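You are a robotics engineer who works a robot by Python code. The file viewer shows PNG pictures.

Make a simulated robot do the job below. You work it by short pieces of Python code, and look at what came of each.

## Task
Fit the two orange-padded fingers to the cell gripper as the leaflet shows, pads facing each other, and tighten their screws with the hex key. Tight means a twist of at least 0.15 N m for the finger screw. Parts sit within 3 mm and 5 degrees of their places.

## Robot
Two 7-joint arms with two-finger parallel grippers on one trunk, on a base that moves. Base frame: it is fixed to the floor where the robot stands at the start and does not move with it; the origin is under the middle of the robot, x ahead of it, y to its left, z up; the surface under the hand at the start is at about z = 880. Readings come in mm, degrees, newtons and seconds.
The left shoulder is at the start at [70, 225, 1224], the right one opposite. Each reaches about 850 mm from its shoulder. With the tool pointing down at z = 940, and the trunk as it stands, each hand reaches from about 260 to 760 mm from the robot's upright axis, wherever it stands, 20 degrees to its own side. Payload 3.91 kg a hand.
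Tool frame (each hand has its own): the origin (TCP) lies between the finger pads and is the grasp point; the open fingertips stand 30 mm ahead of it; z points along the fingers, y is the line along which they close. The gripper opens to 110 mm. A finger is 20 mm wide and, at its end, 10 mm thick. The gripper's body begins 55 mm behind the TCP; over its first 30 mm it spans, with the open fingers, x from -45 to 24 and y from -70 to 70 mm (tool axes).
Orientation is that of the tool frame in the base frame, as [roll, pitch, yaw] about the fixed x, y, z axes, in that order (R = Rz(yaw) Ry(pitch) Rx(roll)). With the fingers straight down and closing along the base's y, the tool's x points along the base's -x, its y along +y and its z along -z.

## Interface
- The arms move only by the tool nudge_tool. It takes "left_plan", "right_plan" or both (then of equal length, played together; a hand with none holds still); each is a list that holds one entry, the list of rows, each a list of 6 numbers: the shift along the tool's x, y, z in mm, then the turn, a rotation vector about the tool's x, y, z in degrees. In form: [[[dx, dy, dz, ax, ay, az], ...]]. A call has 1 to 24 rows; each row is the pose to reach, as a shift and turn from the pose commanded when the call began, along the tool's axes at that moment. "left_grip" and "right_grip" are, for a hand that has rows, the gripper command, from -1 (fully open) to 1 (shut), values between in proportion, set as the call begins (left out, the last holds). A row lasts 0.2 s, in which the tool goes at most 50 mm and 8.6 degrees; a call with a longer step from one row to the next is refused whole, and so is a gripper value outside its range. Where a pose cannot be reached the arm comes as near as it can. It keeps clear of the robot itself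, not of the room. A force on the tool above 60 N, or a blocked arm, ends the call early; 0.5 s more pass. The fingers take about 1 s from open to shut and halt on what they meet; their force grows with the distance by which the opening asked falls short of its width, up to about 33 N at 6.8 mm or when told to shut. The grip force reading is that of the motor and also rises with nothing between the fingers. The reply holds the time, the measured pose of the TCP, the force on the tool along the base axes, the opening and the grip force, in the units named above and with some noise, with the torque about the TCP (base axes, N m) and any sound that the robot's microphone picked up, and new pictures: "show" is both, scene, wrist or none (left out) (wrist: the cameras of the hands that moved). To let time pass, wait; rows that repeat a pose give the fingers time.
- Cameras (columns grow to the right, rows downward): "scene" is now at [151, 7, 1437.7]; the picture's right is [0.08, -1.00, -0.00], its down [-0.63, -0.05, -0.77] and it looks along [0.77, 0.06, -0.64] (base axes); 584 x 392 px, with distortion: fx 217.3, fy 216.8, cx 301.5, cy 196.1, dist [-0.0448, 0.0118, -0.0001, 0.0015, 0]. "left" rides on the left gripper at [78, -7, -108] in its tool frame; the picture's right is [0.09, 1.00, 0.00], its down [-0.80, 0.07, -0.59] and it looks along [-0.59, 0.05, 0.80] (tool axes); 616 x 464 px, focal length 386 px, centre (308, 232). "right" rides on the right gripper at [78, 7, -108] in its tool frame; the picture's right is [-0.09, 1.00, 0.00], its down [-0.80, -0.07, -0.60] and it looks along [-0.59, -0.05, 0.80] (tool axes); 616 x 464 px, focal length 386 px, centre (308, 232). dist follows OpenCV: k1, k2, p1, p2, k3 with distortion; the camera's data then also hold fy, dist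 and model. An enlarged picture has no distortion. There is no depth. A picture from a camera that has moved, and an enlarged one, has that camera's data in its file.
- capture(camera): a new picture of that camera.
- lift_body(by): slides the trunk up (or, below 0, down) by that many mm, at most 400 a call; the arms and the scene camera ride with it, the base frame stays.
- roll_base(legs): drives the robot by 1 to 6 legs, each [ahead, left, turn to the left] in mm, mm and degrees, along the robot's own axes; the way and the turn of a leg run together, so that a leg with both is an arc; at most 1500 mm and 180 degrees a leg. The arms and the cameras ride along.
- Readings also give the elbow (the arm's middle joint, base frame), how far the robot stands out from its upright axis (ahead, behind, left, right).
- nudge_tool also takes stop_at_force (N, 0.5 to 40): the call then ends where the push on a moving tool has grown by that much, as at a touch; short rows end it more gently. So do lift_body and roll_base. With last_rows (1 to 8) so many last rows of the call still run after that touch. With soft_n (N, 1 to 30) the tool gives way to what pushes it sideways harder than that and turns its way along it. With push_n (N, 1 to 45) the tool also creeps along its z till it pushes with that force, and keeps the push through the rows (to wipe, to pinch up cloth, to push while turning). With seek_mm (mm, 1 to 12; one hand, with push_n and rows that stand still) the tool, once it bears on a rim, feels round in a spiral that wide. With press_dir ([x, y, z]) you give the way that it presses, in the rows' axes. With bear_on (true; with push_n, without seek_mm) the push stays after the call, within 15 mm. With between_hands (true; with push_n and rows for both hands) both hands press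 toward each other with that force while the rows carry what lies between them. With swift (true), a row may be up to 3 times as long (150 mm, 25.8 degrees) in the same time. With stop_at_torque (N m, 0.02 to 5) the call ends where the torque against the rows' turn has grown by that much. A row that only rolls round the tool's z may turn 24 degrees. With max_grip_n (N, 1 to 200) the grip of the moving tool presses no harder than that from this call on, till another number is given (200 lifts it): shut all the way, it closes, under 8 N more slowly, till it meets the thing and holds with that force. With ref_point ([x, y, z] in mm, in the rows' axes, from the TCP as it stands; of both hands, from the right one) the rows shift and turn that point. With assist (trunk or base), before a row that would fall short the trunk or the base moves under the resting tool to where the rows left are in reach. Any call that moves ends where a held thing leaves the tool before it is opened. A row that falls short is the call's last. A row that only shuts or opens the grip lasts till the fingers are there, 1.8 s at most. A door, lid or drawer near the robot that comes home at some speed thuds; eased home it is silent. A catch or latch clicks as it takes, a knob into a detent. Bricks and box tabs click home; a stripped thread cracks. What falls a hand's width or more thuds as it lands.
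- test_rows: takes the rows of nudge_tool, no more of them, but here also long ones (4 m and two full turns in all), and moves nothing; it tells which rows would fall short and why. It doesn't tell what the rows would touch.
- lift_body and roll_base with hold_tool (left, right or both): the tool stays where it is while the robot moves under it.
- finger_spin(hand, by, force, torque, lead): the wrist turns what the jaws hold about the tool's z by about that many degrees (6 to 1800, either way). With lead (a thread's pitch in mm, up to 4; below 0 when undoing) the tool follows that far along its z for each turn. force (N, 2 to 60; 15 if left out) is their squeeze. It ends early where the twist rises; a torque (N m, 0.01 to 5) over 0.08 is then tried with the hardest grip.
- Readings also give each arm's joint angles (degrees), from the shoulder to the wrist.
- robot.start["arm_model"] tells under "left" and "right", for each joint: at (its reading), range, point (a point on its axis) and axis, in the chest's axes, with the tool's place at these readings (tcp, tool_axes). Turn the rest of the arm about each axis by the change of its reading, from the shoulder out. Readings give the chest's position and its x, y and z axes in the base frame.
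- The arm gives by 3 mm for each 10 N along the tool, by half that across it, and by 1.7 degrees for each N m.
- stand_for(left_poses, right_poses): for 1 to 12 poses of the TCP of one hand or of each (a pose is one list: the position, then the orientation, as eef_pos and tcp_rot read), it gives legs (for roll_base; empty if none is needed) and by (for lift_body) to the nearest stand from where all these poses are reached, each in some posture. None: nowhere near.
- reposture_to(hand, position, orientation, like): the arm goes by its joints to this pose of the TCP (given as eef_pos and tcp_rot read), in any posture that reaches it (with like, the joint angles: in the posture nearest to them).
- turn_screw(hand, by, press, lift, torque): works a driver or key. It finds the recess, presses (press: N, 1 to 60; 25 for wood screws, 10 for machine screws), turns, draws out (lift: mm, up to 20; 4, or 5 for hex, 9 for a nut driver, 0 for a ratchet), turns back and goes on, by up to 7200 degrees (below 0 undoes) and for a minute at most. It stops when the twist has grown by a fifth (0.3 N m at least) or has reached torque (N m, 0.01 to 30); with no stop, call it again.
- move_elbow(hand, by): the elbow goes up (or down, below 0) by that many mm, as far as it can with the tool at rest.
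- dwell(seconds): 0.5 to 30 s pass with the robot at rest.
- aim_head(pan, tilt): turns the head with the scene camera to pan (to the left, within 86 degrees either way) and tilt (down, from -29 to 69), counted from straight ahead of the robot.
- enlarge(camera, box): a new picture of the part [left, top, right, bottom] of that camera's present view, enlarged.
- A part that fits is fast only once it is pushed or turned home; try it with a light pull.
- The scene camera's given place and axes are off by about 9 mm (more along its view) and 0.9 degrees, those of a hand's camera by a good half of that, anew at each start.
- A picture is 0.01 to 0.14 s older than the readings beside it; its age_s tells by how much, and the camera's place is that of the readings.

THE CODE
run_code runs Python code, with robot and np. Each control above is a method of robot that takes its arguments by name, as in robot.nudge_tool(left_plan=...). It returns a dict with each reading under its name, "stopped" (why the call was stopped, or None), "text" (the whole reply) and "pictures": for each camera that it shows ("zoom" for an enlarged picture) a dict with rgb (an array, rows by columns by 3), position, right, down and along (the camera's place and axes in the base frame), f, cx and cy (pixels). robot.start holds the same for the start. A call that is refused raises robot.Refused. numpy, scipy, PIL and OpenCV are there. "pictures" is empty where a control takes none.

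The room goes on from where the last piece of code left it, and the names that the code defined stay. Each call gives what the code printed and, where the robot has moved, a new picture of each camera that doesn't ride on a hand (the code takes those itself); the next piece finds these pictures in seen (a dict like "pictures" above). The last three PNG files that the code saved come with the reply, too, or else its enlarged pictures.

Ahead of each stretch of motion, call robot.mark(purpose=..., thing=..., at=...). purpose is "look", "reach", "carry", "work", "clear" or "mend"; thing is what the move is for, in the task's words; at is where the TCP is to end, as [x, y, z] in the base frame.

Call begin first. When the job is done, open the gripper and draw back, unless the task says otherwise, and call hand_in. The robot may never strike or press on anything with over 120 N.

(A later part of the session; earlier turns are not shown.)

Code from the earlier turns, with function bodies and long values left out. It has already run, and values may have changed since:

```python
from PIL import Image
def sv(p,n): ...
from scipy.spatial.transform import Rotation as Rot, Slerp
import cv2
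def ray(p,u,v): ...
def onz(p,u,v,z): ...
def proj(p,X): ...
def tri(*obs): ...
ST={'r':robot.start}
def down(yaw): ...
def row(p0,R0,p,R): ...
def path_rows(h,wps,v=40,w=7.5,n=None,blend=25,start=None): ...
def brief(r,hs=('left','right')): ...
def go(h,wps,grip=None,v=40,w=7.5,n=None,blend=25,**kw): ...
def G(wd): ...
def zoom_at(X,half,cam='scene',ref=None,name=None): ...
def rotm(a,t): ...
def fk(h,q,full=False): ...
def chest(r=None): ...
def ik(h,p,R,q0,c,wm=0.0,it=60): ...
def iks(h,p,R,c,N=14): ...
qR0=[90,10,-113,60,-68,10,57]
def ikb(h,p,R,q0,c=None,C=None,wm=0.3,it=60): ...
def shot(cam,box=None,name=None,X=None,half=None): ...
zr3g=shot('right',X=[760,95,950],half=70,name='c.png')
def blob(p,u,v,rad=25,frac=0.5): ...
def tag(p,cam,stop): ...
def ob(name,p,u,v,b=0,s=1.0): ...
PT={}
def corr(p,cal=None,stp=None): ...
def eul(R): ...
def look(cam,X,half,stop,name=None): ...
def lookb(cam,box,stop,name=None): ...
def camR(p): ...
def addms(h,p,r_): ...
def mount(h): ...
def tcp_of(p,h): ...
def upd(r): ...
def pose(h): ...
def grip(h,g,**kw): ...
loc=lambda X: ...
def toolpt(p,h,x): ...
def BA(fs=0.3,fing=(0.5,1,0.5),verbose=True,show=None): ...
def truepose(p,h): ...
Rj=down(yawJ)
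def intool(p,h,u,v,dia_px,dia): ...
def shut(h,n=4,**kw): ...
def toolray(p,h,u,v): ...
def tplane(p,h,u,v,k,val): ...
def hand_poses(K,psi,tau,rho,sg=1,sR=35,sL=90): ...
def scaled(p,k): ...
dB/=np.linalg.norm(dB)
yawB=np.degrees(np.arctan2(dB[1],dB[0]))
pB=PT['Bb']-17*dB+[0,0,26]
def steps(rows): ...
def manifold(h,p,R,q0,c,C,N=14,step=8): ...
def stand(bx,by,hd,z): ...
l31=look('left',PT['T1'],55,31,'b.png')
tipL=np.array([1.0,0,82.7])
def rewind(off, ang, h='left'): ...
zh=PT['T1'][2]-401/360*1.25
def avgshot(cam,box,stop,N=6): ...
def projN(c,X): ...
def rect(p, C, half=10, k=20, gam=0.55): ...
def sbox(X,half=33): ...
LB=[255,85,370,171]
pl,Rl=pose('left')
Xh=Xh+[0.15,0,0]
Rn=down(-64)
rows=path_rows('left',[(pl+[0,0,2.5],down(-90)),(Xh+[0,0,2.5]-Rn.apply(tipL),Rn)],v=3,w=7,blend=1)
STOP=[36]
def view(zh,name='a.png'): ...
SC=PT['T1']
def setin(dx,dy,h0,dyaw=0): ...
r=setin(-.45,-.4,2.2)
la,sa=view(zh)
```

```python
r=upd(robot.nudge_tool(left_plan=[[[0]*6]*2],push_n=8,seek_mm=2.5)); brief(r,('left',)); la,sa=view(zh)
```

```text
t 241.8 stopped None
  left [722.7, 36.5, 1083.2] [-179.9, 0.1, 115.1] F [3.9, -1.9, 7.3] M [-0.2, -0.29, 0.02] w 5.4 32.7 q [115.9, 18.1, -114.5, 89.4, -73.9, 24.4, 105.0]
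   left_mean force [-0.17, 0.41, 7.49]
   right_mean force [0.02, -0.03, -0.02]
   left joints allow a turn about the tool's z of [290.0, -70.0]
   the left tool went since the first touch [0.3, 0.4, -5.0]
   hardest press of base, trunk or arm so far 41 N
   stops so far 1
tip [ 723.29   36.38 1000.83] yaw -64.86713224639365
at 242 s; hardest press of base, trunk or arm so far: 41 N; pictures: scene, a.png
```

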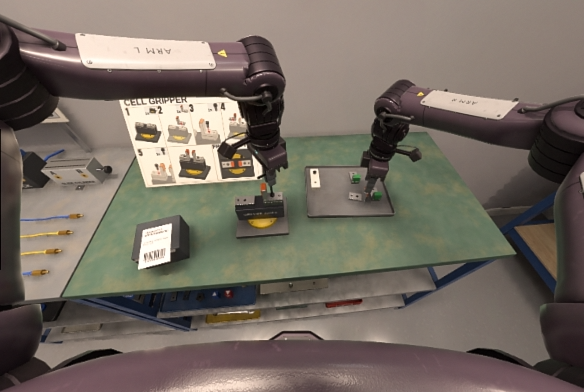

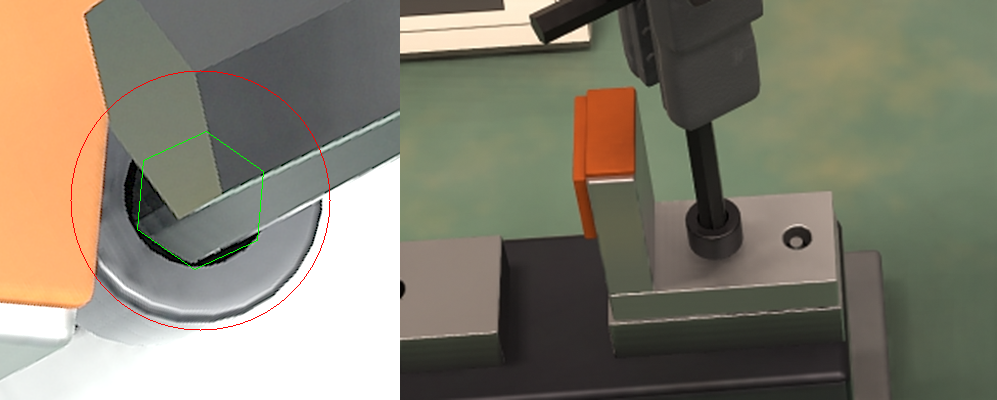

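```python
def stroke(ang,step=20,push=6,tq=0.2,relief=0.33,pitch=0):
    pl,Rl=pose('left'); r=ST['r']; F=np.array(r['left_force']); M=np.array(r['left_moment']); Fm=np.array([-M[1],M[0]])/0.083
    Fl=np.r_[(F[:2]+2*Fm)/3,0]; sh=Rl.inv().apply(Fl*relief) if np.linalg.norm(Fl)>1.2 else np.zeros(3); sh[2]=0
    a=[min(4,step)]; 
    while a[-1]<ang-1e-6: a.append(min(ang,a[-1]+min(step,a[-1]*2.5,max(6,(ang-a[-1])*.66))))
    rows=[[float(sh[0]),float(sh[1]),pitch*x/360,0,0,float(x)] for x in a]
    kw=dict(push_n=push) if push else {}
    r=upd(robot.nudge_tool(left_plan=[rows],ref_point=list(map(float,tipL)),stop_at_torque=tq,**kw)); brief(r,('left',)); return r
r=stroke(280); la,sa=view(zh-1)
```

```text
t 245.6 stopped None
  left [725.4, 37.3, 1082.0] [-179.9, -0.2, -164.1] F [1.1, -0.8, 6.4] M [-0.12, -0.12, 0.01] w 5.4 32.6 q [137.2, 2.8, -147.4, 96.1, -31.9, 42.0, -152.8]
   left joints allow a turn about the tool's z of [10.0, -350.0]
   hardest press of base, trunk or arm so far 41 N
   stops so far 1
tip [723.99  36.9  999.64] yaw -344.06825019266944
at 246 s; hardest press of base, trunk or arm so far: 41 N; pictures: scene, a.png
```

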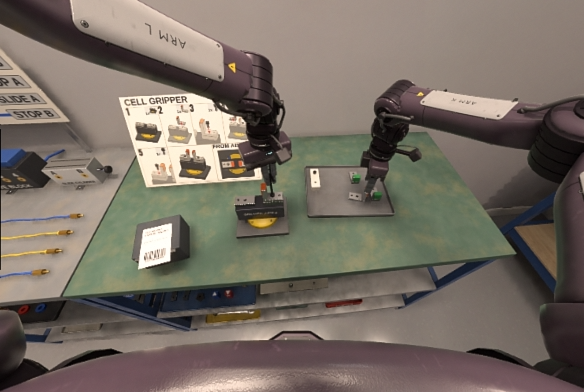

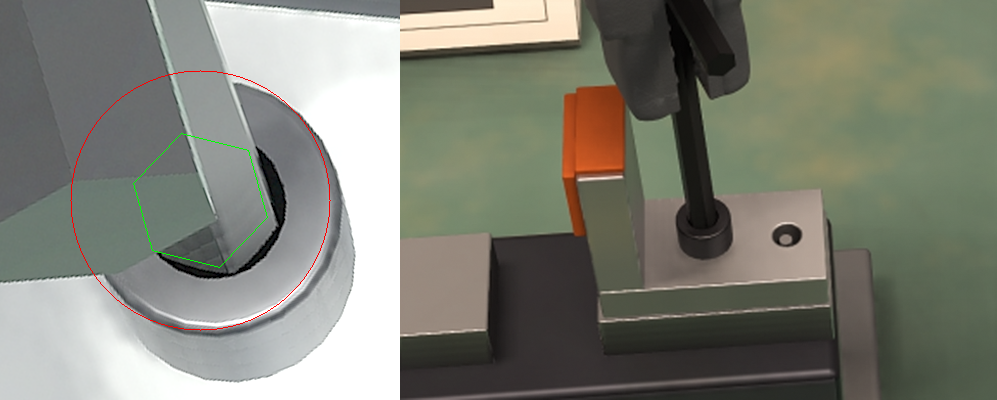

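```python
def back(ang=304,lift=8.5,relief=0.3):
    pl,Rl=pose('left'); r=ST['r']; F=np.array(r['left_force']); M=np.array(r['left_moment']); Fm=np.array([-M[1],M[0]])/0.083
    Fl=np.r_[(F[:2]+2*Fm)/3,0]; sh=Rl.inv().apply(Fl*relief); x,y=float(sh[0]),float(sh[1])
    rows=[[x,y,-lift*.3,0,0,-2],[x,y,-lift*.75,0,0,-4],[x,y,-lift,0,0,-4]]
    n=int(np.ceil((ang-22)/22.5))
    rows+=[[x,y,-lift,0,0,-float(a)] for a in list(np.linspace(12,ang-10,n+1))+[ang]]
    r=upd(robot.nudge_tool(left_plan=[rows],ref_point=list(map(float,tipL)))); brief(r,('left',)); return r
zh=1004.3; r=back(); la,sa=view(zh)
```

```text
t 249.6 stopped None
  left [724.5, 37.9, 1087.3] [-179.7, -0.4, 139.8] F [-0.2, -0.7, 0.4] M [0.01, -0.01, -0.02] w 5.3 32.7 q [119.1, 16.8, -118.5, 89.5, -70.9, 28.2, 130.5]
   left joints allow a turn about the tool's z of [320.0, -40.0]
   hardest press of base, trunk or arm so far 41 N
   stops so far 1
tip [ 722.92   38.17 1005.28] yaw -40.18832260472419
at 250 s; hardest press of base, trunk or arm so far: 41 N; pictures: scene, a.png
```

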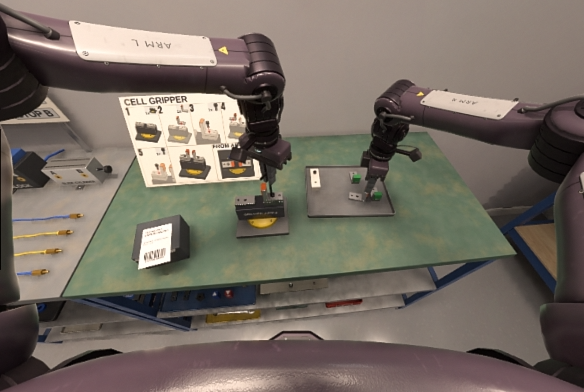

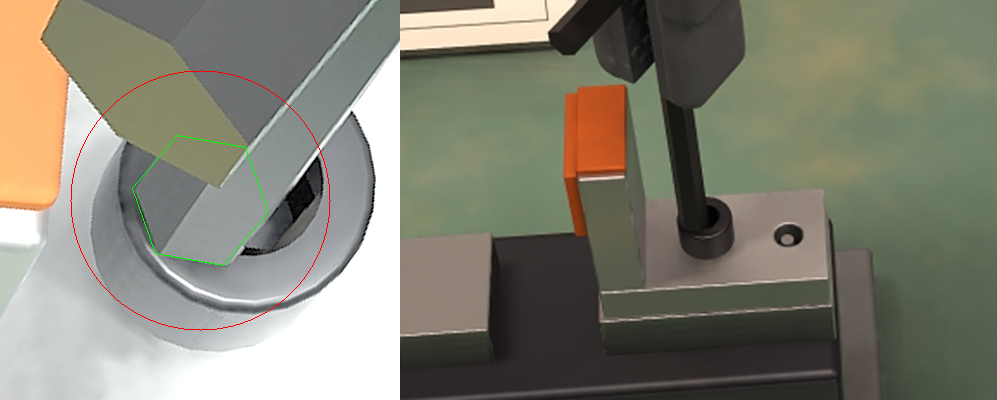

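```python
pl,Rl=pose('left'); t=pl+Rl.apply(tipL); C=np.r_[t[:2]+[.85,-2.3],zh]
Image.fromarray(np.hstack([rect(la,C,7,40,.5),rect(l31,onz(corr(l31),294.5,250.5,1007.4),7,40,.5)])).save('a.png')
```

```text
at 250 s; hardest press of base, trunk or arm so far: 41 N; pictures: a.png
```

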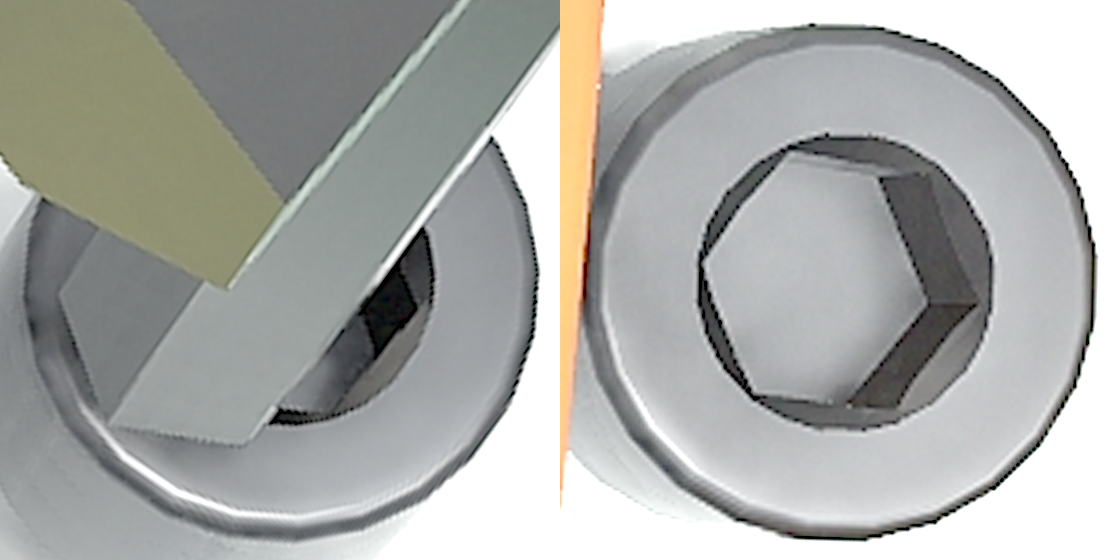

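```python
def setin(dx,dy,h0,dyaw=0):
    pl,Rl=pose('left'); Rn=Rot.from_euler('z',dyaw,degrees=True)*Rl
    zs=[0,0.5*h0]+list(h0+np.array([.3,1.5,3,4.3,5.5,6.5,7.5]))
    r=upd(robot.nudge_tool(left_plan=[[row(pl,Rl,pl+[dx,dy,-z],Rn) for z in zs]],stop_at_force=6)); brief(r,('left',)); return r
r=setin(.8,-2.37,.6,1); la,sa=view(zh)
```

```text
t 251.3 stopped stopped in row 6 (left hand): the force on the tool changed by as much as was asked; the commanded pose now lies on the row's line, as far along as the tool got
  left [726.3, 34.1, 1088.2] [-179.6, -0.6, 140.7] F [-0.1, -0.1, 2.0] M [-0.04, -0.04, 0.0] w 5.3 32.8 q [118.5, 16.1, -118.1, 88.5, -71.3, 28.2, 131.2]
   left joints allow a turn about the tool's z of [320.0, -40.0]
   hardest press of base, trunk or arm so far 41 N
   stops so far 1
   stopped in row 6 (left hand) the force on the tool changed by as much as was asked; the commanded pose now lies on the row's line, as far along as the tool got
tip [ 724.14   33.65 1004.79] yaw -39.24138441589491
at 251 s; hardest press of base, trunk or arm so far: 41 N; pictures: scene, a.png
```

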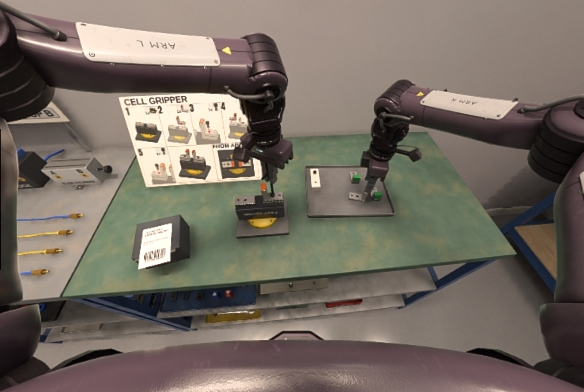

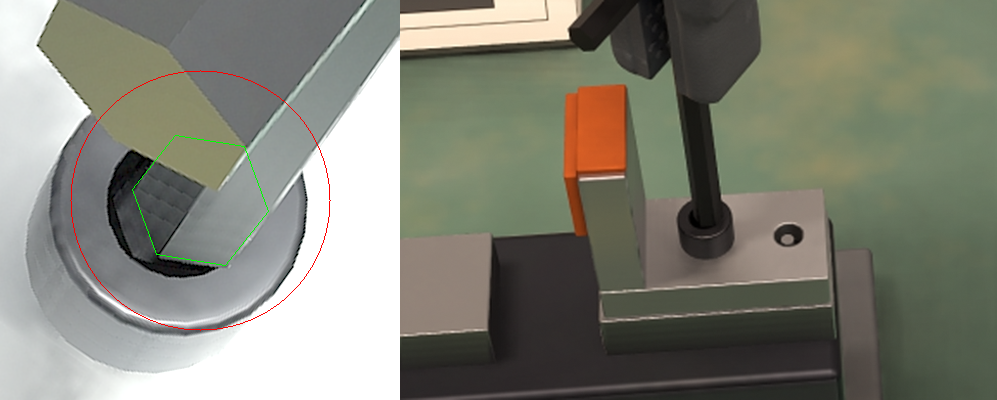

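```python
def slidein(dx,dy,push=4,extra=0.6):
    pl,Rl=pose('left'); v=np.array([dx,dy,0.]); v*=1+extra/np.linalg.norm(v); s=Rl.inv().apply(v)
    rows=[[float(s[0]*f),float(s[1]*f),0,0,0,a] for f,a in ((.3,0),(.55,-2),(.75,0),(.9,2),(1,0),(1,0))]
    r=upd(robot.nudge_tool(left_plan=[rows],push_n=push,ref_point=list(map(float,tipL)))); brief(r,('left',)); return r
r=slidein(0,1.0); la,sa=view(zh)
```

```text
t 252.9 stopped None
  left [726.3, 36.4, 1083.6] [-179.6, -0.5, 140.6] F [0.3, -0.1, 0.1] M [-0.04, -0.02, 0.02] w 5.3 33.0 q [118.0, 16.6, -118.0, 88.8, -71.0, 27.5, 131.2]
   left joints allow a turn about the tool's z of [320.0, -40.0]
   hardest press of base, trunk or arm so far 41 N
   stops so far 1
tip [725.1   35.99 997.72] yaw -39.37423117850409
at 253 s; hardest press of base, trunk or arm so far: 41 N; pictures: scene, a.png
```

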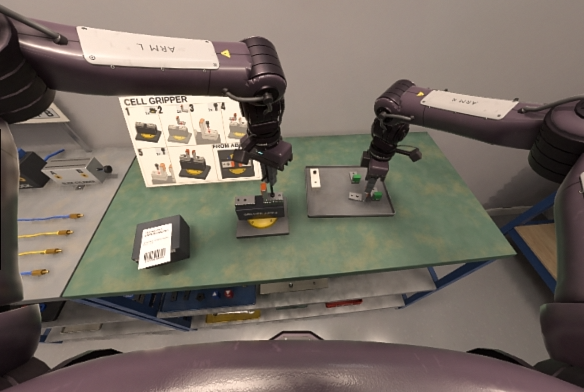

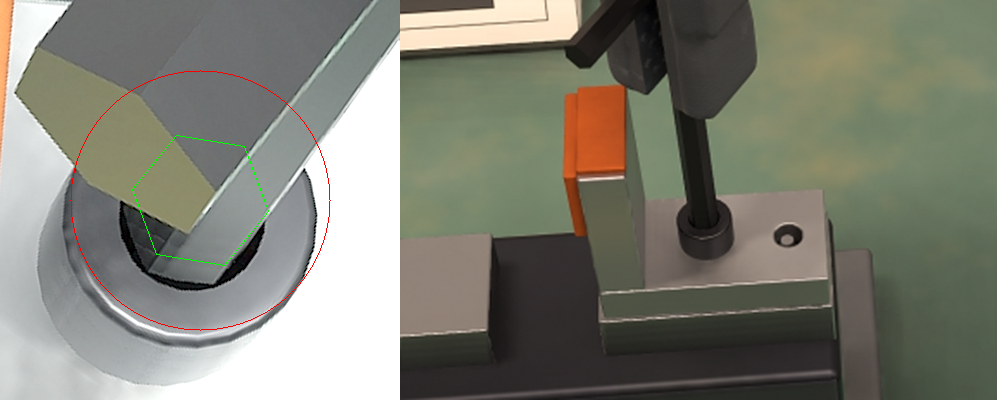

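```python
r=stroke(305,step=18)
zh-=1.05
if r['stopped'] is None:
    la,sa=view(zh,'b.png'); r=back(lift=9.5)
la,sa=view(zh)
```

```text
t 256.7 stopped stopped in row 17 (left hand): the torque grew by the amount asked; the commanded pose is now the measured one
  left [725.6, 37.4, 1081.3] [179.5, -0.3, -107.8] F [0.1, -0.3, 1.9] M [-0.07, 0.0, -0.03] w 5.4 33.2 q [135.8, 4.2, -145.1, 95.4, -35.7, 41.6, -98.7]
   left joints allow a turn about the tool's z of [70.0, -290.0]
   hardest press of base, trunk or arm so far 41 N
   stops so far 1
   stopped in row 17 (left hand) the torque grew by the amount asked; the commanded pose is now the measured one
tip [722.59  36.4  999.15] yaw -287.8648959160318
at 257 s; hardest press of base, trunk or arm so far: 41 N; pictures: scene, a.png
```

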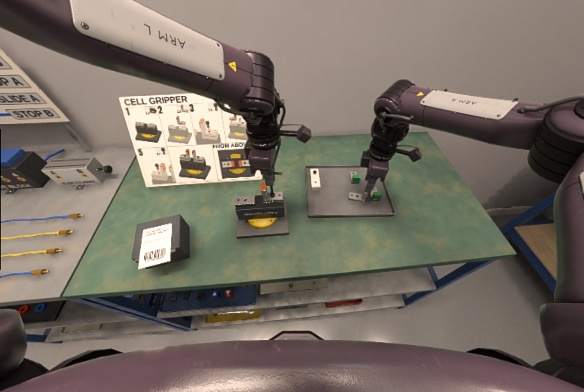

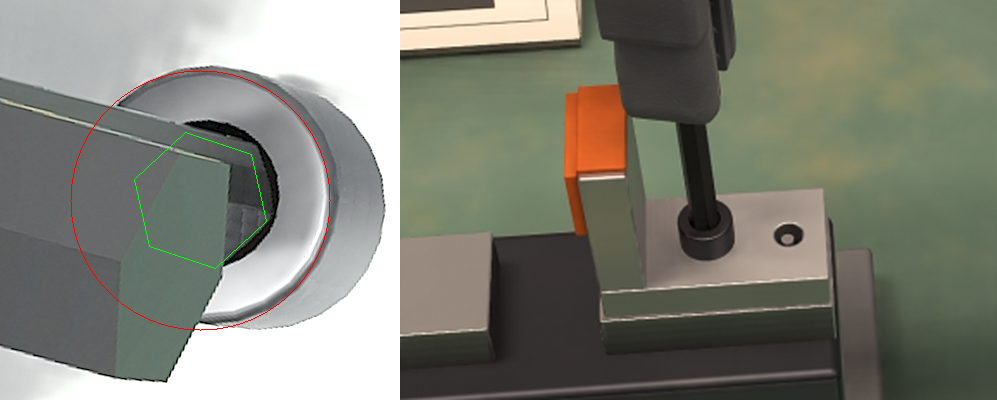

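```python
def headcheck(Hxy,Fs,name='a.png',gaps=(0,)):
    sa=avgshot('scene',sbox(np.r_[Hxy,1000],25),99,4); c=corr(sa); a=np.linspace(0,2*np.pi,60); K=6
    u0,v0=proj(c,(np.r_[Hxy,1000]+Fs)/2).astype(int)-[75,55]
    im=np.ascontiguousarray(np.asarray(Image.fromarray((np.clip(sa['rgb']/200,0,1)**.7*255).astype(np.uint8)).crop((u0,v0,u0+150,v0+110)).resize((150*K,110*K),Image.BICUBIC))).copy()
    def circ(C,rad,col):
        u,v=projN(c,np.array(C)+rad*np.stack([np.cos(a),np.sin(a),0*a],1))
        for x,y in zip(u,v): cv2.circle(im,(int(round((x+.5-u0)*K)),int(round((y+.5-v0)*K))),1,col,-1)
    circ(Fs,3.75,(0,255,0))
    for g in gaps: circ(np.r_[Hxy,Fs[2]+g],6.5,(255,0,0)); circ(np.r_[Hxy,Fs[2]+8+g],6.5,(0,255,255))
    print('px per mm of height',K*(proj(c,np.r_[Hxy,1001])-proj(c,np.r_[Hxy,1000]))); Image.fromarray(im).save(name)
headcheck(PT['HR'][:2],PT['F1s']); l40=lookb('left',LB,40,'b.png')
```

```text
px per mm of height [ -2.2  -15.03]
at 257 s; hardest press of base, trunk or arm so far: 41 N; pictures: a.png, b.png
```

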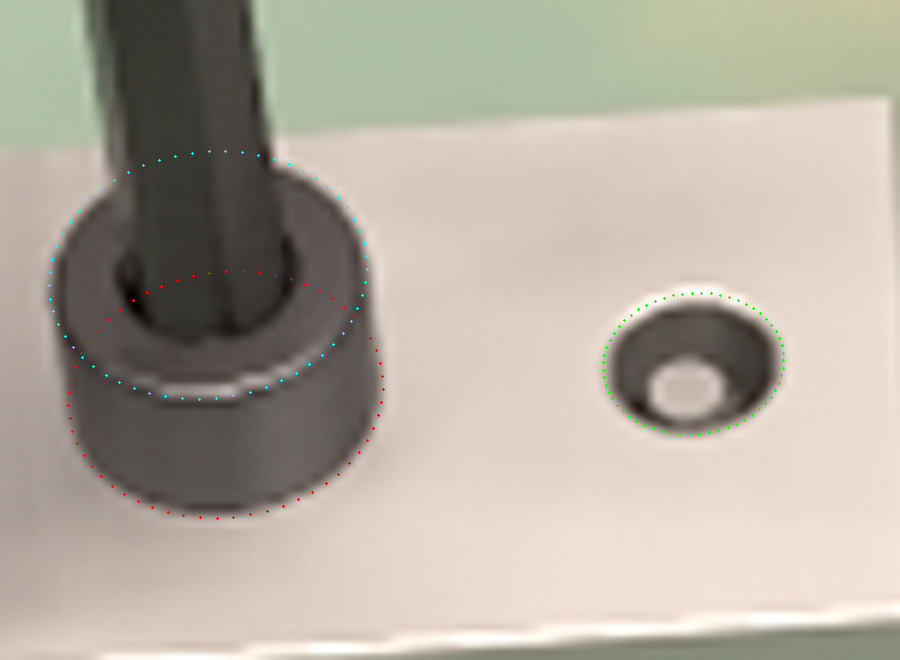

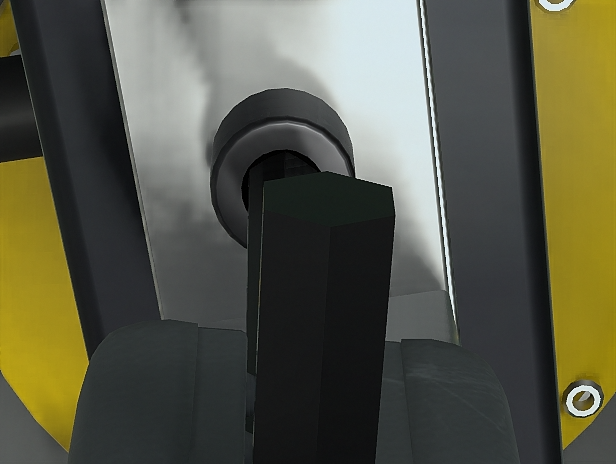

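```python
def final(angs,tq=0.4):
    r=upd(robot.nudge_tool(left_plan=[[[0,0,0,0,0,float(a)] for a in angs]],ref_point=list(map(float,tipL)),stop_at_torque=tq,push_n=6)); brief(r,('left',)); return r
r=final([1,2,3,4,5,6,7,8,8,8]); l41=lookb('left',LB,41,'b.png')
```

```text
t 259.9 stopped None
  left [725.6, 37.4, 1081.3] [179.5, -0.5, -115.5] F [-0.8, 0.7, 4.1] M [0.02, 0.02, 0.24] w 5.4 32.4 q [136.4, 3.4, -146.4, 95.4, -33.6, 42.3, -105.4]
   left_mean force [-1.08, -1.1, 5.86]
   right_mean force [-0.07, 0.1, -0.14]
   left joints allow a turn about the tool's z of [60.0, -300.0]
   hardest press of base, trunk or arm so far 41 N
   stops so far 1
at 260 s; hardest press of base, trunk or arm so far: 41 N; pictures: scene, b.png
```

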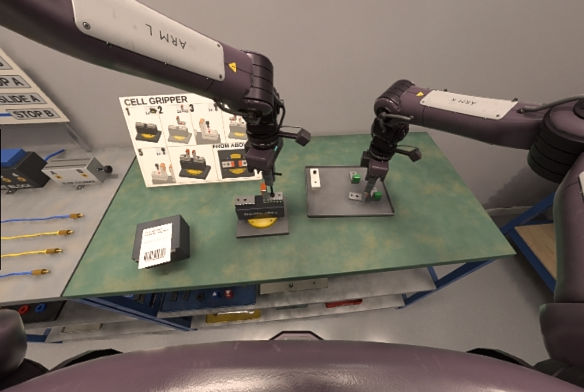

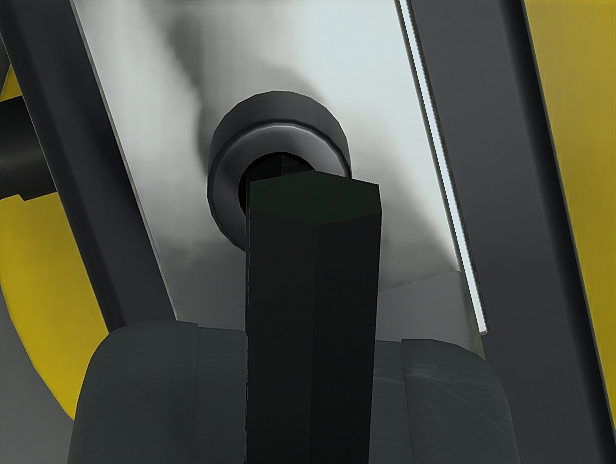

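```python
r=final([1,2,2.5,2.5],tq=0.2); l42=lookb('left',LB,42,'b.png')
```

```text
t 261.2 stopped None
  left [725.4, 37.7, 1081.3] [179.7, -0.7, -117.8] F [-1.3, -1.3, 6.8] M [0.01, 0.21, 0.29] w 5.6 33.3 q [136.6, 3.5, -146.8, 95.7, -32.8, 42.2, -107.3]
   left joints allow a turn about the tool's z of [60.0, -300.0]
   hardest press of base, trunk or arm so far 41 N
   stops so far 1
at 261 s; hardest press of base, trunk or arm so far: 41 N; pictures: scene, b.png
```

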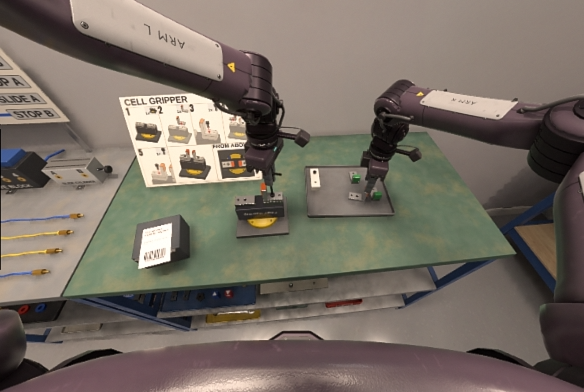

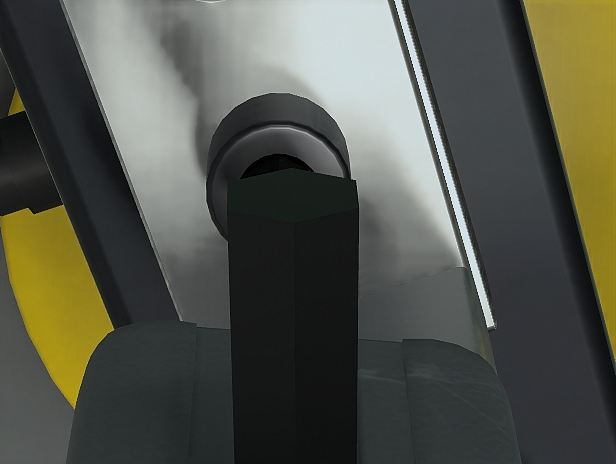

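```python
for hd in (-2,2,5):
  for z in (1285,1250):
    st_=stand(206,63,hd,z); print(hd,z)
    m=manifold('left',[732,116,1085],down(-95),[110,0,-118,66,-72,24,70],*st_,N=24); print('  L',m[0][0].round(),m[-1][0].round())
    for p in ([732,116,1030],[732,116,1100],[877,-126.5,935],[877,-126.5,980]):
        q,e,mg,el=ikb('right',p,down(85),qR0,*st_); print('  R',p,q.round(),round(e,1),round(mg))
```

```text
-2 1285
  L [ 134.    4. -144.   93.  -38.   42.   84.] [ 110.   18. -107.   84.  -82.   20.   61.]
  R [732, 116, 1030] [ 108.   -9. -118.   65.  -69.   29.   78.] 0.0 14
  R [732, 116, 1100] [ 118.  -10. -120.   66.  -69.   40.   79.] 0.0 13
  R [877, -126.5, 935] [  87.   -5. -147.   19.  -57.   52.   46.] 13.7 0
  R [877, -126.5, 980] [  91.   -5. -145.   20.  -66.   51.   39.] 0.0 2
-2 1250
  L [ 139.    4. -145.   93.  -38.   47.   84.] [ 115.   17. -108.   83.  -83.   25.   61.]
  R [732, 116, 1030] [ 113.   -9. -119.   66.  -69.   34.   79.] 0.0 14
  R [732, 116, 1100] [ 123.  -11. -121.   66.  -69.   45.   79.] 0.0 12
  R [877, -126.5, 935] [  90.   -5. -146.   20.  -64.   51.   40.] 0.0 1
  R [877, -126.5, 980] [  95.   -5. -145.   20.  -71.   53.   35.] 0.0 2
2 1285
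  L [ 135.   -3. -146.   89.  -32.   46.   87.] [ 109.   11. -107.   79.  -82.   21.   59.]
  R [732, 116, 1030] [ 109.   -3. -118.   71.  -68.   27.   81.] 0.0 16
  R [732, 116, 1100] [ 119.   -3. -120.   72.  -68.   37.   82.] 0.0 16
  R [877, -126.5, 935] [  86.    3. -129.   20.  -71.   35.   32.] 0.0 13
  R [877, -126.5, 980] [  93.    6. -127.   29.  -73.   34.   33.] 0.0 11
2 1250
  L [ 139.   -3. -146.   89.  -31.   50.   87.] [ 115.   11. -108.   78.  -82.   26.   58.]
  R [732, 116, 1030] [ 114.   -3. -119.   72.  -68.   32.   82.] 0.0 16
  R [732, 116, 1100] [ 124.   -4. -121.   72.  -69.   43.   81.] 0.0 15
  R [877, -126.5, 935] [  92.    6. -127.   27.  -73.   33.   33.] 0.0 11
  R [877, -126.5, 980] [  98.    7. -130.   33.  -75.   37.   35.] 0.0 9
5 1285
  L [ 134.   -7. -145.   86.  -31.   47.   86.] [ 109.    7. -107.   74.  -81.   22.   57.]
  R [732, 116, 1030] [ 109.    2. -118.   75.  -68.   26.   83.] 0.0 16
  R [732, 116, 1100] [ 120.    1. -120.   76.  -68.   36.   84.] 0.0 16
  R [877, -126.5, 935] [  89.   13. -121.   33.  -71.   25.   34.] 0.0 13
  R [877, -126.5, 980] [  96.   15. -124.   39.  -73.   28.   37.] 0.0 11
5 1250
  L [ 138.   -6. -145.   86.  -30.   52.   87.] [ 114.    6. -108.   74.  -82.   28.   56.]
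  R [732, 116, 1030] [ 115.    2. -119.   76.  -68.   31.   84.] 0.0 16
  R [732, 116, 1100] [ 125.    0. -121.   76.  -69.   41.   83.] 0.0 15
  R [877, -126.5, 935] [  94.   15. -123.   38.  -72.   28.   36.] 0.0 12
  R [877, -126.5, 980] [ 100.   15. -127.   42.  -74.   32.   38.] 0.0 10
at 261 s; hardest press of base, trunk or arm so far: 41 N; pictures: none, as the robot has not moved
```

```python
def drawout(unl=7):
    pl,Rl=pose('left'); r=ST['r']; F=np.array(r['left_force']); M=np.array(r['left_moment']); Fm=np.array([-M[1],M[0]])/0.083
    x,y,_=map(float,Rl.inv().apply(np.r_[(F[:2]+2*Fm)/3,0]*.3))
    return [[x,y,-1,0,0,-unl*.6],[x,y,-2.5,0,0,-unl],[x,y,-6,0,0,-unl],[x,y,-12,0,0,-unl],[x,y,-24,0,0,-unl]]
def extend(h,rows,wps,**kw):
    p0,R0=pose(h); a=np.array(rows[-1]); p1=p0+R0.apply(a[:3]); R1=R0*Rot.from_rotvec(a[3:],degrees=True)
    return rows+[row(p0,R0,p1+R1.apply(x[:3]),R1*Rot.from_rotvec(x[3:],degrees=True)) for x in path_rows(h,wps,start=(p1,R1),**kw)]
pl,Rl=pose('left'); wait=np.array([705,215,1165])
rows=extend('left',drawout(),[(pl+[0,0,68],down(-280)),(wait,down(-170))],v=16,w=8.2,n=18,blend=15)
print(steps(rows)); t=robot.test_rows(left_plan=[rows]); print(t['text'])
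if 'every row' in t['text']:
    robot.mark(purpose='clear',thing='first finger screw',at=list(map(float,wait)))
    r=upd(robot.nudge_tool(left_plan=[rows])); brief(r,('left',))
    l43=lookb('left',LB,43,'a.png')
    if r['stopped'] is None:
        headcheck(PT['HR'][:2],PT['F1s'],'c.png')
        robot.mark(purpose='reach',thing='second orange-padded finger',at=list(map(float,pB)))
        r=upd(robot.roll_base(legs=[[0,0,12]],hold_tool='right')); brief(r); print(r['robot x, y, heading'])
        R44=lookb('right',[0,0,616,464],44,'b.png')
```

```text
(np.float64(15.726110134704383), np.float64(8.284259192452229))
every row is in reach
t 266.7 stopped None
  left [707.6, 213.1, 1162.1] [-179.8, -0.1, 9.1] F [0.7, 0.5, 0.8] M [-0.01, 0.02, 0.0] w 5.4 32.7 q [141.1, 42.1, -131.0, 106.7, -77.4, 32.9, -15.7]
   left joints allow a turn about the tool's z of [160.0, -190.0]
   hardest press of base, trunk or arm so far 41 N
   stops so far 1
px per mm of height [ -2.14 -15.04]
t 269.0 stopped None
  left [663.9, 315.4, 1162.5] [-179.8, -0.1, 21.3] F [-0.3, -0.6, -0.4] M [-0.01, 0.01, 0.01] w 5.4 33.5 q [141.0, 42.1, -131.1, 106.6, -77.2, 32.8, -15.7]
  right [745.4, -267.7, 985.5] [-180.0, 0.4, -112.5] F [0.2, 0.6, 0.1] M [-0.01, 0.0, 0.02] w 41.8 0.1 q [106.4, 51.0, -121.6, 84.6, -71.6, 11.9, 57.0]
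   hardest press of base, trunk or arm so far 41 N
   stops so far 1
[205.0, 59.3, 1.6]
at 269 s; hardest press of base, trunk or arm so far: 41 N; pictures: scene, a.png, c.png, b.png
```

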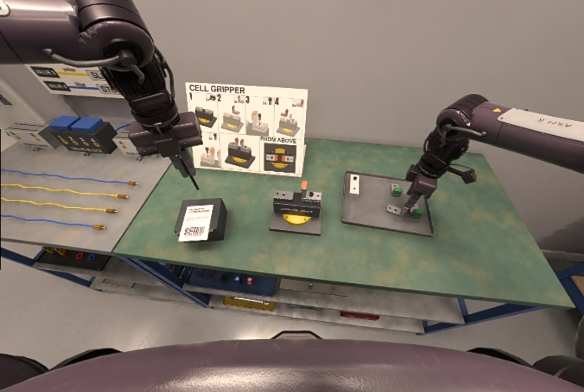

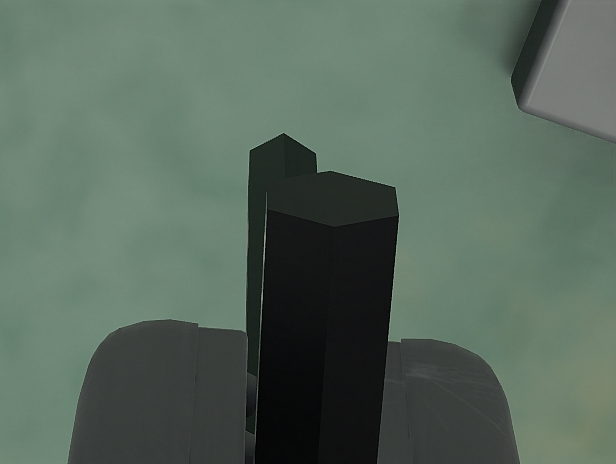

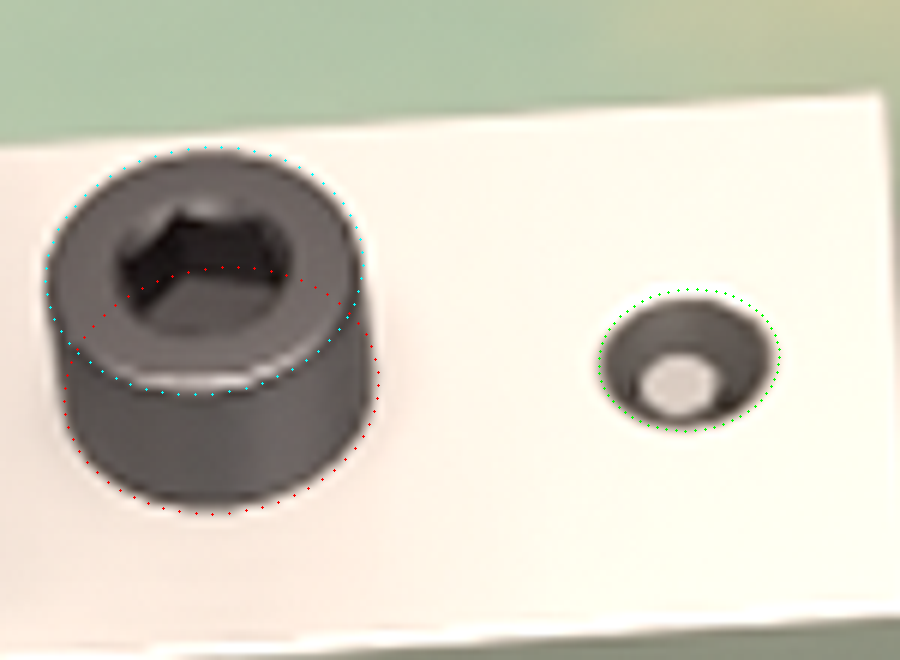

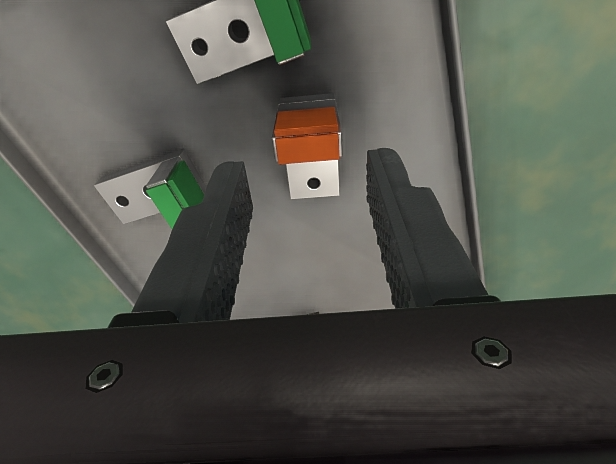

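```python
z44=lookb('right',[230,88,390,208],44,'a.png'); s44=look('scene',PT['HL']+[0,-35,15],36,44,'b.png'); s44b=look('scene',PT['Bb'],36,44,'c.png')
e=blob(z44,(314-230)*3.85,(183-88)*3.85,40); print(e,proj(corr(z44),PT['Bs']))
zb=PT['Bs'][2]; c=corr(R44); Bs2=onz(corr(z44),e[0]+.5,e[1]+1.5,zb); nB=np.array([-dB[1],dB[0],0]); Bb2=Bs2-19*dB; print(Bs2)
loc=lambda X:np.array([(X-Bb2)@dB,(X-Bb2)@nB,X[2]-zb])
print('green',[loc(onz(c,u,v,zb+h)) for u,v,h in [(197,83,0),(275,55,0),(279,65,42),(306,56,42)]])
print('foot end',[loc(onz(c,u,v,zb)) for u,v in [(290,199),(339,195.5)]],'top',[loc(onz(c,u,v,zb+42)) for u,v in [(275.5,163.5),(341.5,159)]])
print(proj(corr(s44),PT['HL']),proj(corr(s44),PT['F1s']))
```

```text
[322.72 367.39  45.12  52.37] [325.7  366.78]
[ 760.01 -232.89  893.66]
green [array([-39.09, -50.58,   0.  ]), array([-48.01, -12.5 ,   0.  ]), array([-52.7 ,  -7.73,  42.  ]), array([-54.83,   2.09,  42.  ])]
foot end [array([ 27.67, -14.26,   0.  ]), array([27.83, 13.46,  0.  ])] top [array([-14.82, -14.11,  42.  ]), array([-14.44,  13.15,  42.  ])]
[194.66 216.76] [470.2  226.99]
at 269 s; hardest press of base, trunk or arm so far: 41 N; pictures: a.png, b.png, c.png
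```

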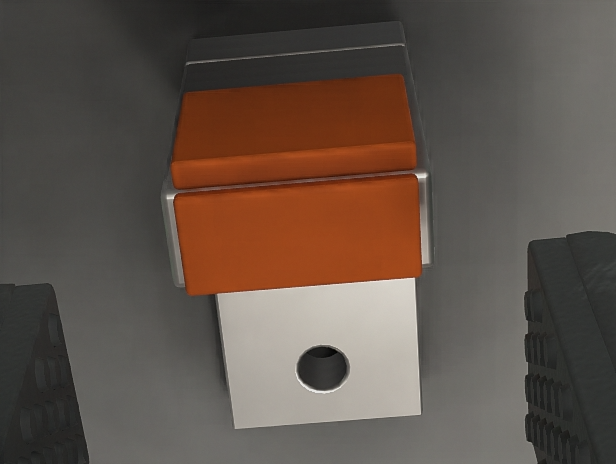

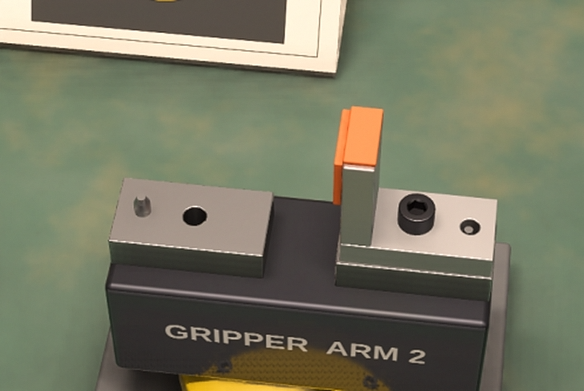

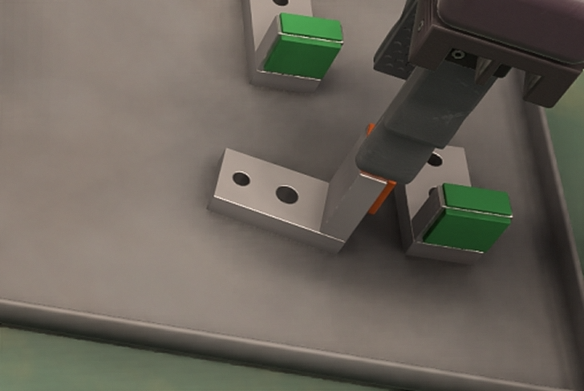

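```python
pB=Bb2-16*dB-0.3*nB+[0,0,27]; RB=down(yawB)
robot.mark(purpose='reach',thing='second orange-padded finger',at=list(map(float,pB)))
r=go('right',[(pB,RB)],v=16); print(pose('right')[0],pB)
R45=lookb('right',[0,0,616,464],45,'a.png')
if r['stopped'] is None and np.linalg.norm(pose('right')[0]-pB)<4:
    r=shut('right',5); R46=lookb('right',[0,0,616,464],46,'b.png'); s46=look('scene',PT['Bb'],36,46,'c.png'); print(pose('right')[0])
```

```text
t 271.0 stopped None
  right [745.1, -265.3, 920.4] [-180.0, 0.4, -112.8] F [-0.3, -0.5, 1.3] M [-0.03, -0.03, 0.01] w 41.8 0.1 q [97.4, 48.7, -121.8, 80.7, -64.3, 9.0, 57.4]
   right joints allow a turn about the tool's z of [120.0, -240.0]
   hardest press of base, trunk or arm so far 41 N
   stops so far 1
[ 745.84 -264.69  920.3 ] [ 746.71 -265.26  920.66]
t 272.6 stopped None
  right [745.5, -265.0, 920.3] [-180.0, 0.1, -112.9] F [0.5, -0.6, 0.5] M [0.0, -0.01, -0.01] w 28.1 33.0 q [97.4, 48.4, -121.8, 80.4, -64.6, 9.0, 57.5]
   left_mean force [0.08, 0.28, 0.0]
   right_mean force [-0.13, 0.03, 0.28]
   right joints allow a turn about the tool's z of [120.0, -240.0]
   hardest press of base, trunk or arm so far 41 N
   stops so far 1
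[ 746.82 -264.92  921.5 ]
at 273 s; hardest press of base, trunk or arm so far: 41 N; pictures: scene, a.png, b.png, c.png
```

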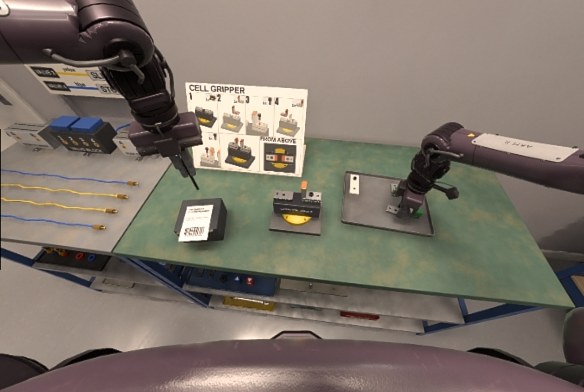

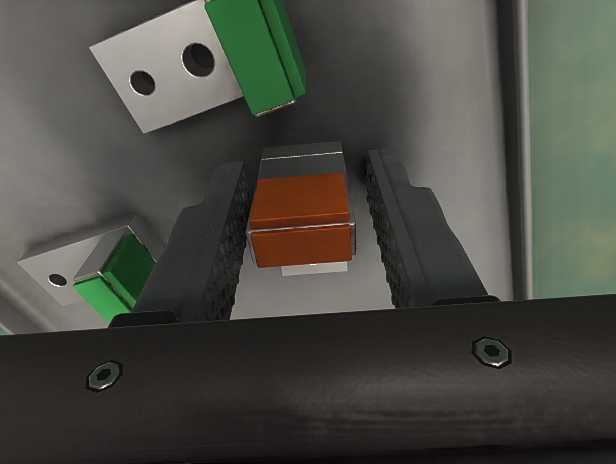

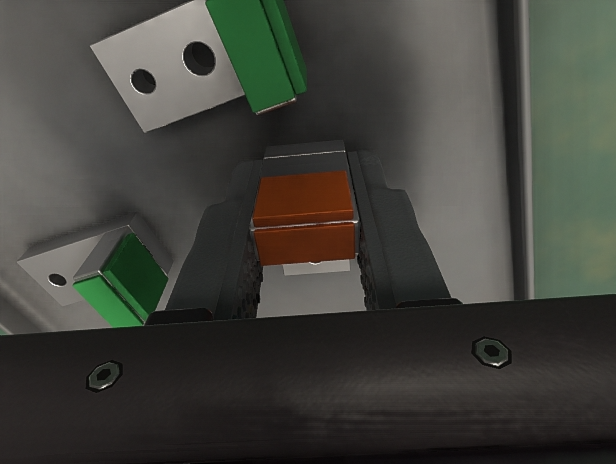

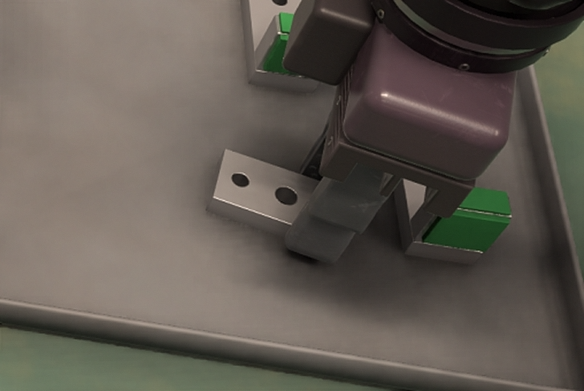

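```python
z46=lookb('right',[215,135,405,278],46)
zt_=920.6-zb; e1,e2=tplane(R46,'right',283.7,275.5,2,zt_),tplane(R46,'right',349,271,2,zt_); print(e1,e2,tplane(R46,'right',305,154,2,zt_))
hsB=np.array([(e1[0]+e2[0])/2+8.7,0,zt_]); seat2=np.r_[PT['PLt'][:2],PT['HL'][2]+10]-Rj.apply(hsB); print(hsB,seat2)
rows=extend('right',[[0,0,-z,0,0,0] for z in (3,9,18)],[(pB+[0,8,75],RB),([735,-70,1096],down(80)),(seat2+[0,0,76],Rj),(seat2+[0,0,17],Rj)],v=30,n=21,blend=22)
print(steps(rows)); t=robot.test_rows(right_plan=[rows]); print(t['text'])
p0,R0_=pose('right'); print(np.array([p0+R0_.apply(x[:3]) for x in rows[-10:]]))
if 'every row' in t['text']:
    robot.mark(purpose='carry',thing='second orange-padded finger',at=list(map(float,seat2)))
    r=upd(robot.nudge_tool(right_plan=[rows])); brief(r,('right',))
    R47=lookb('right',[0,0,616,464],47,'a.png'); z47=lookb('right',[215,135,405,278],47,'b.png'); s47=look('scene',PT['HL']+[0,-30,15],33,47,'c.png')
```

```text
[-42.53 -13.91  26.94] [-42.73  13.53  26.94] [11.3   0.31 26.94]
[-33.93   0.    26.94] [ 730.39  101.19 1021.1 ]
(np.float64(26.300087652885885), np.float64(1.5862601545335533))
every row is in reach
[[ 734.47  -50.12 1095.99]
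 [ 733.76  -23.86 1096.3 ]
 [ 733.05    2.43 1096.47]
 [ 732.34   28.72 1096.63]
 [ 731.64   55.01 1096.8 ]
 [ 730.94   81.   1096.67]
 [ 730.49   97.65 1087.13]
 [ 730.39  101.19 1064.4 ]
 [ 730.39  101.19 1046.87]
 [ 730.39  101.19 1038.1 ]]
t 278.5 stopped None
  right [732.3, 98.7, 1036.8] [-179.8, 0.1, -94.8] F [0.1, 0.0, -0.9] M [0.03, 0.01, -0.03] w 28.1 33.3 q [110.9, -0.2, -119.0, 74.6, -66.9, 27.2, 81.8]
   right joints allow a turn about the tool's z of [100.0, -280.0]
   hardest press of base, trunk or arm so far 41 N
   stops so far 1
at 279 s; hardest press of base, trunk or arm so far: 41 N; pictures: scene, a.png, b.png, c.png
```

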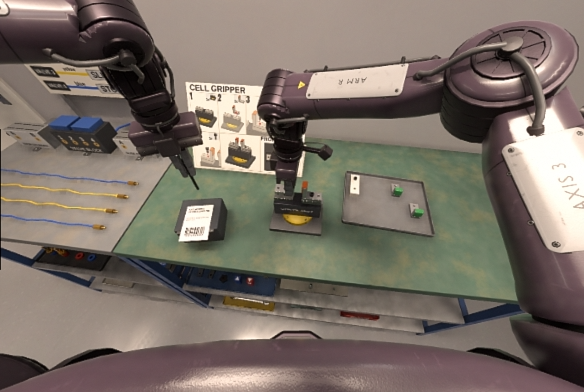

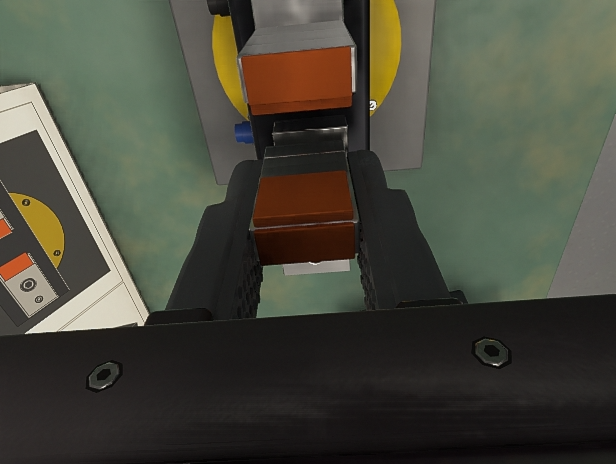

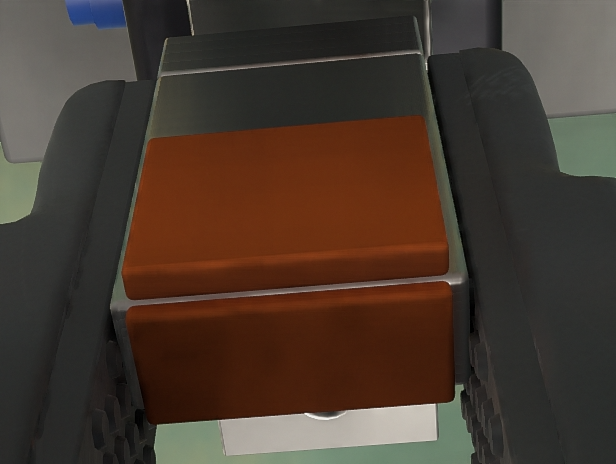

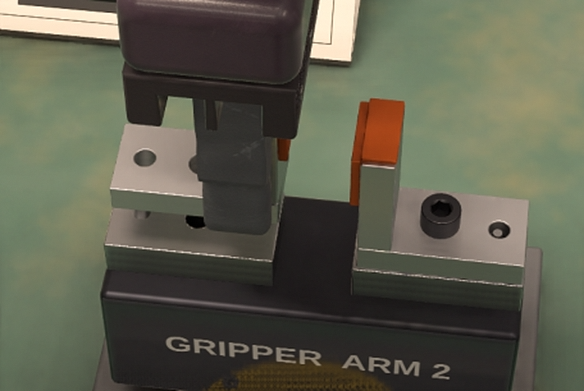

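```python
z47b=lookb('right',[250,95,370,185],47,'a.png'); 
Image.fromarray(s47['rgb']).crop((90,110,310,280)).resize((880,680),Image.BICUBIC).save('b.png')
print(onz(corr(zr3g),585,54,PT['HL'][2]),onz(corr(zr3g),514,199,PT['HL'][2]))
for uv in [(585,54),(514,199)]: print(proj(corr(z47b),onz(corr(zr3g),*uv,PT['HL'][2])))
print(proj(corr(s47),PT['F1s']),proj(corr(s47),PT['HL']))
```

```text
[714.66  90.96 984.16] [743.92  88.46 984.16]
[507.57 151.19]
[126.48 185.6 ]
[499.38 229.93] [198.1  218.53]
at 279 s; hardest press of base, trunk or arm so far: 41 N; pictures: a.png, b.png
```

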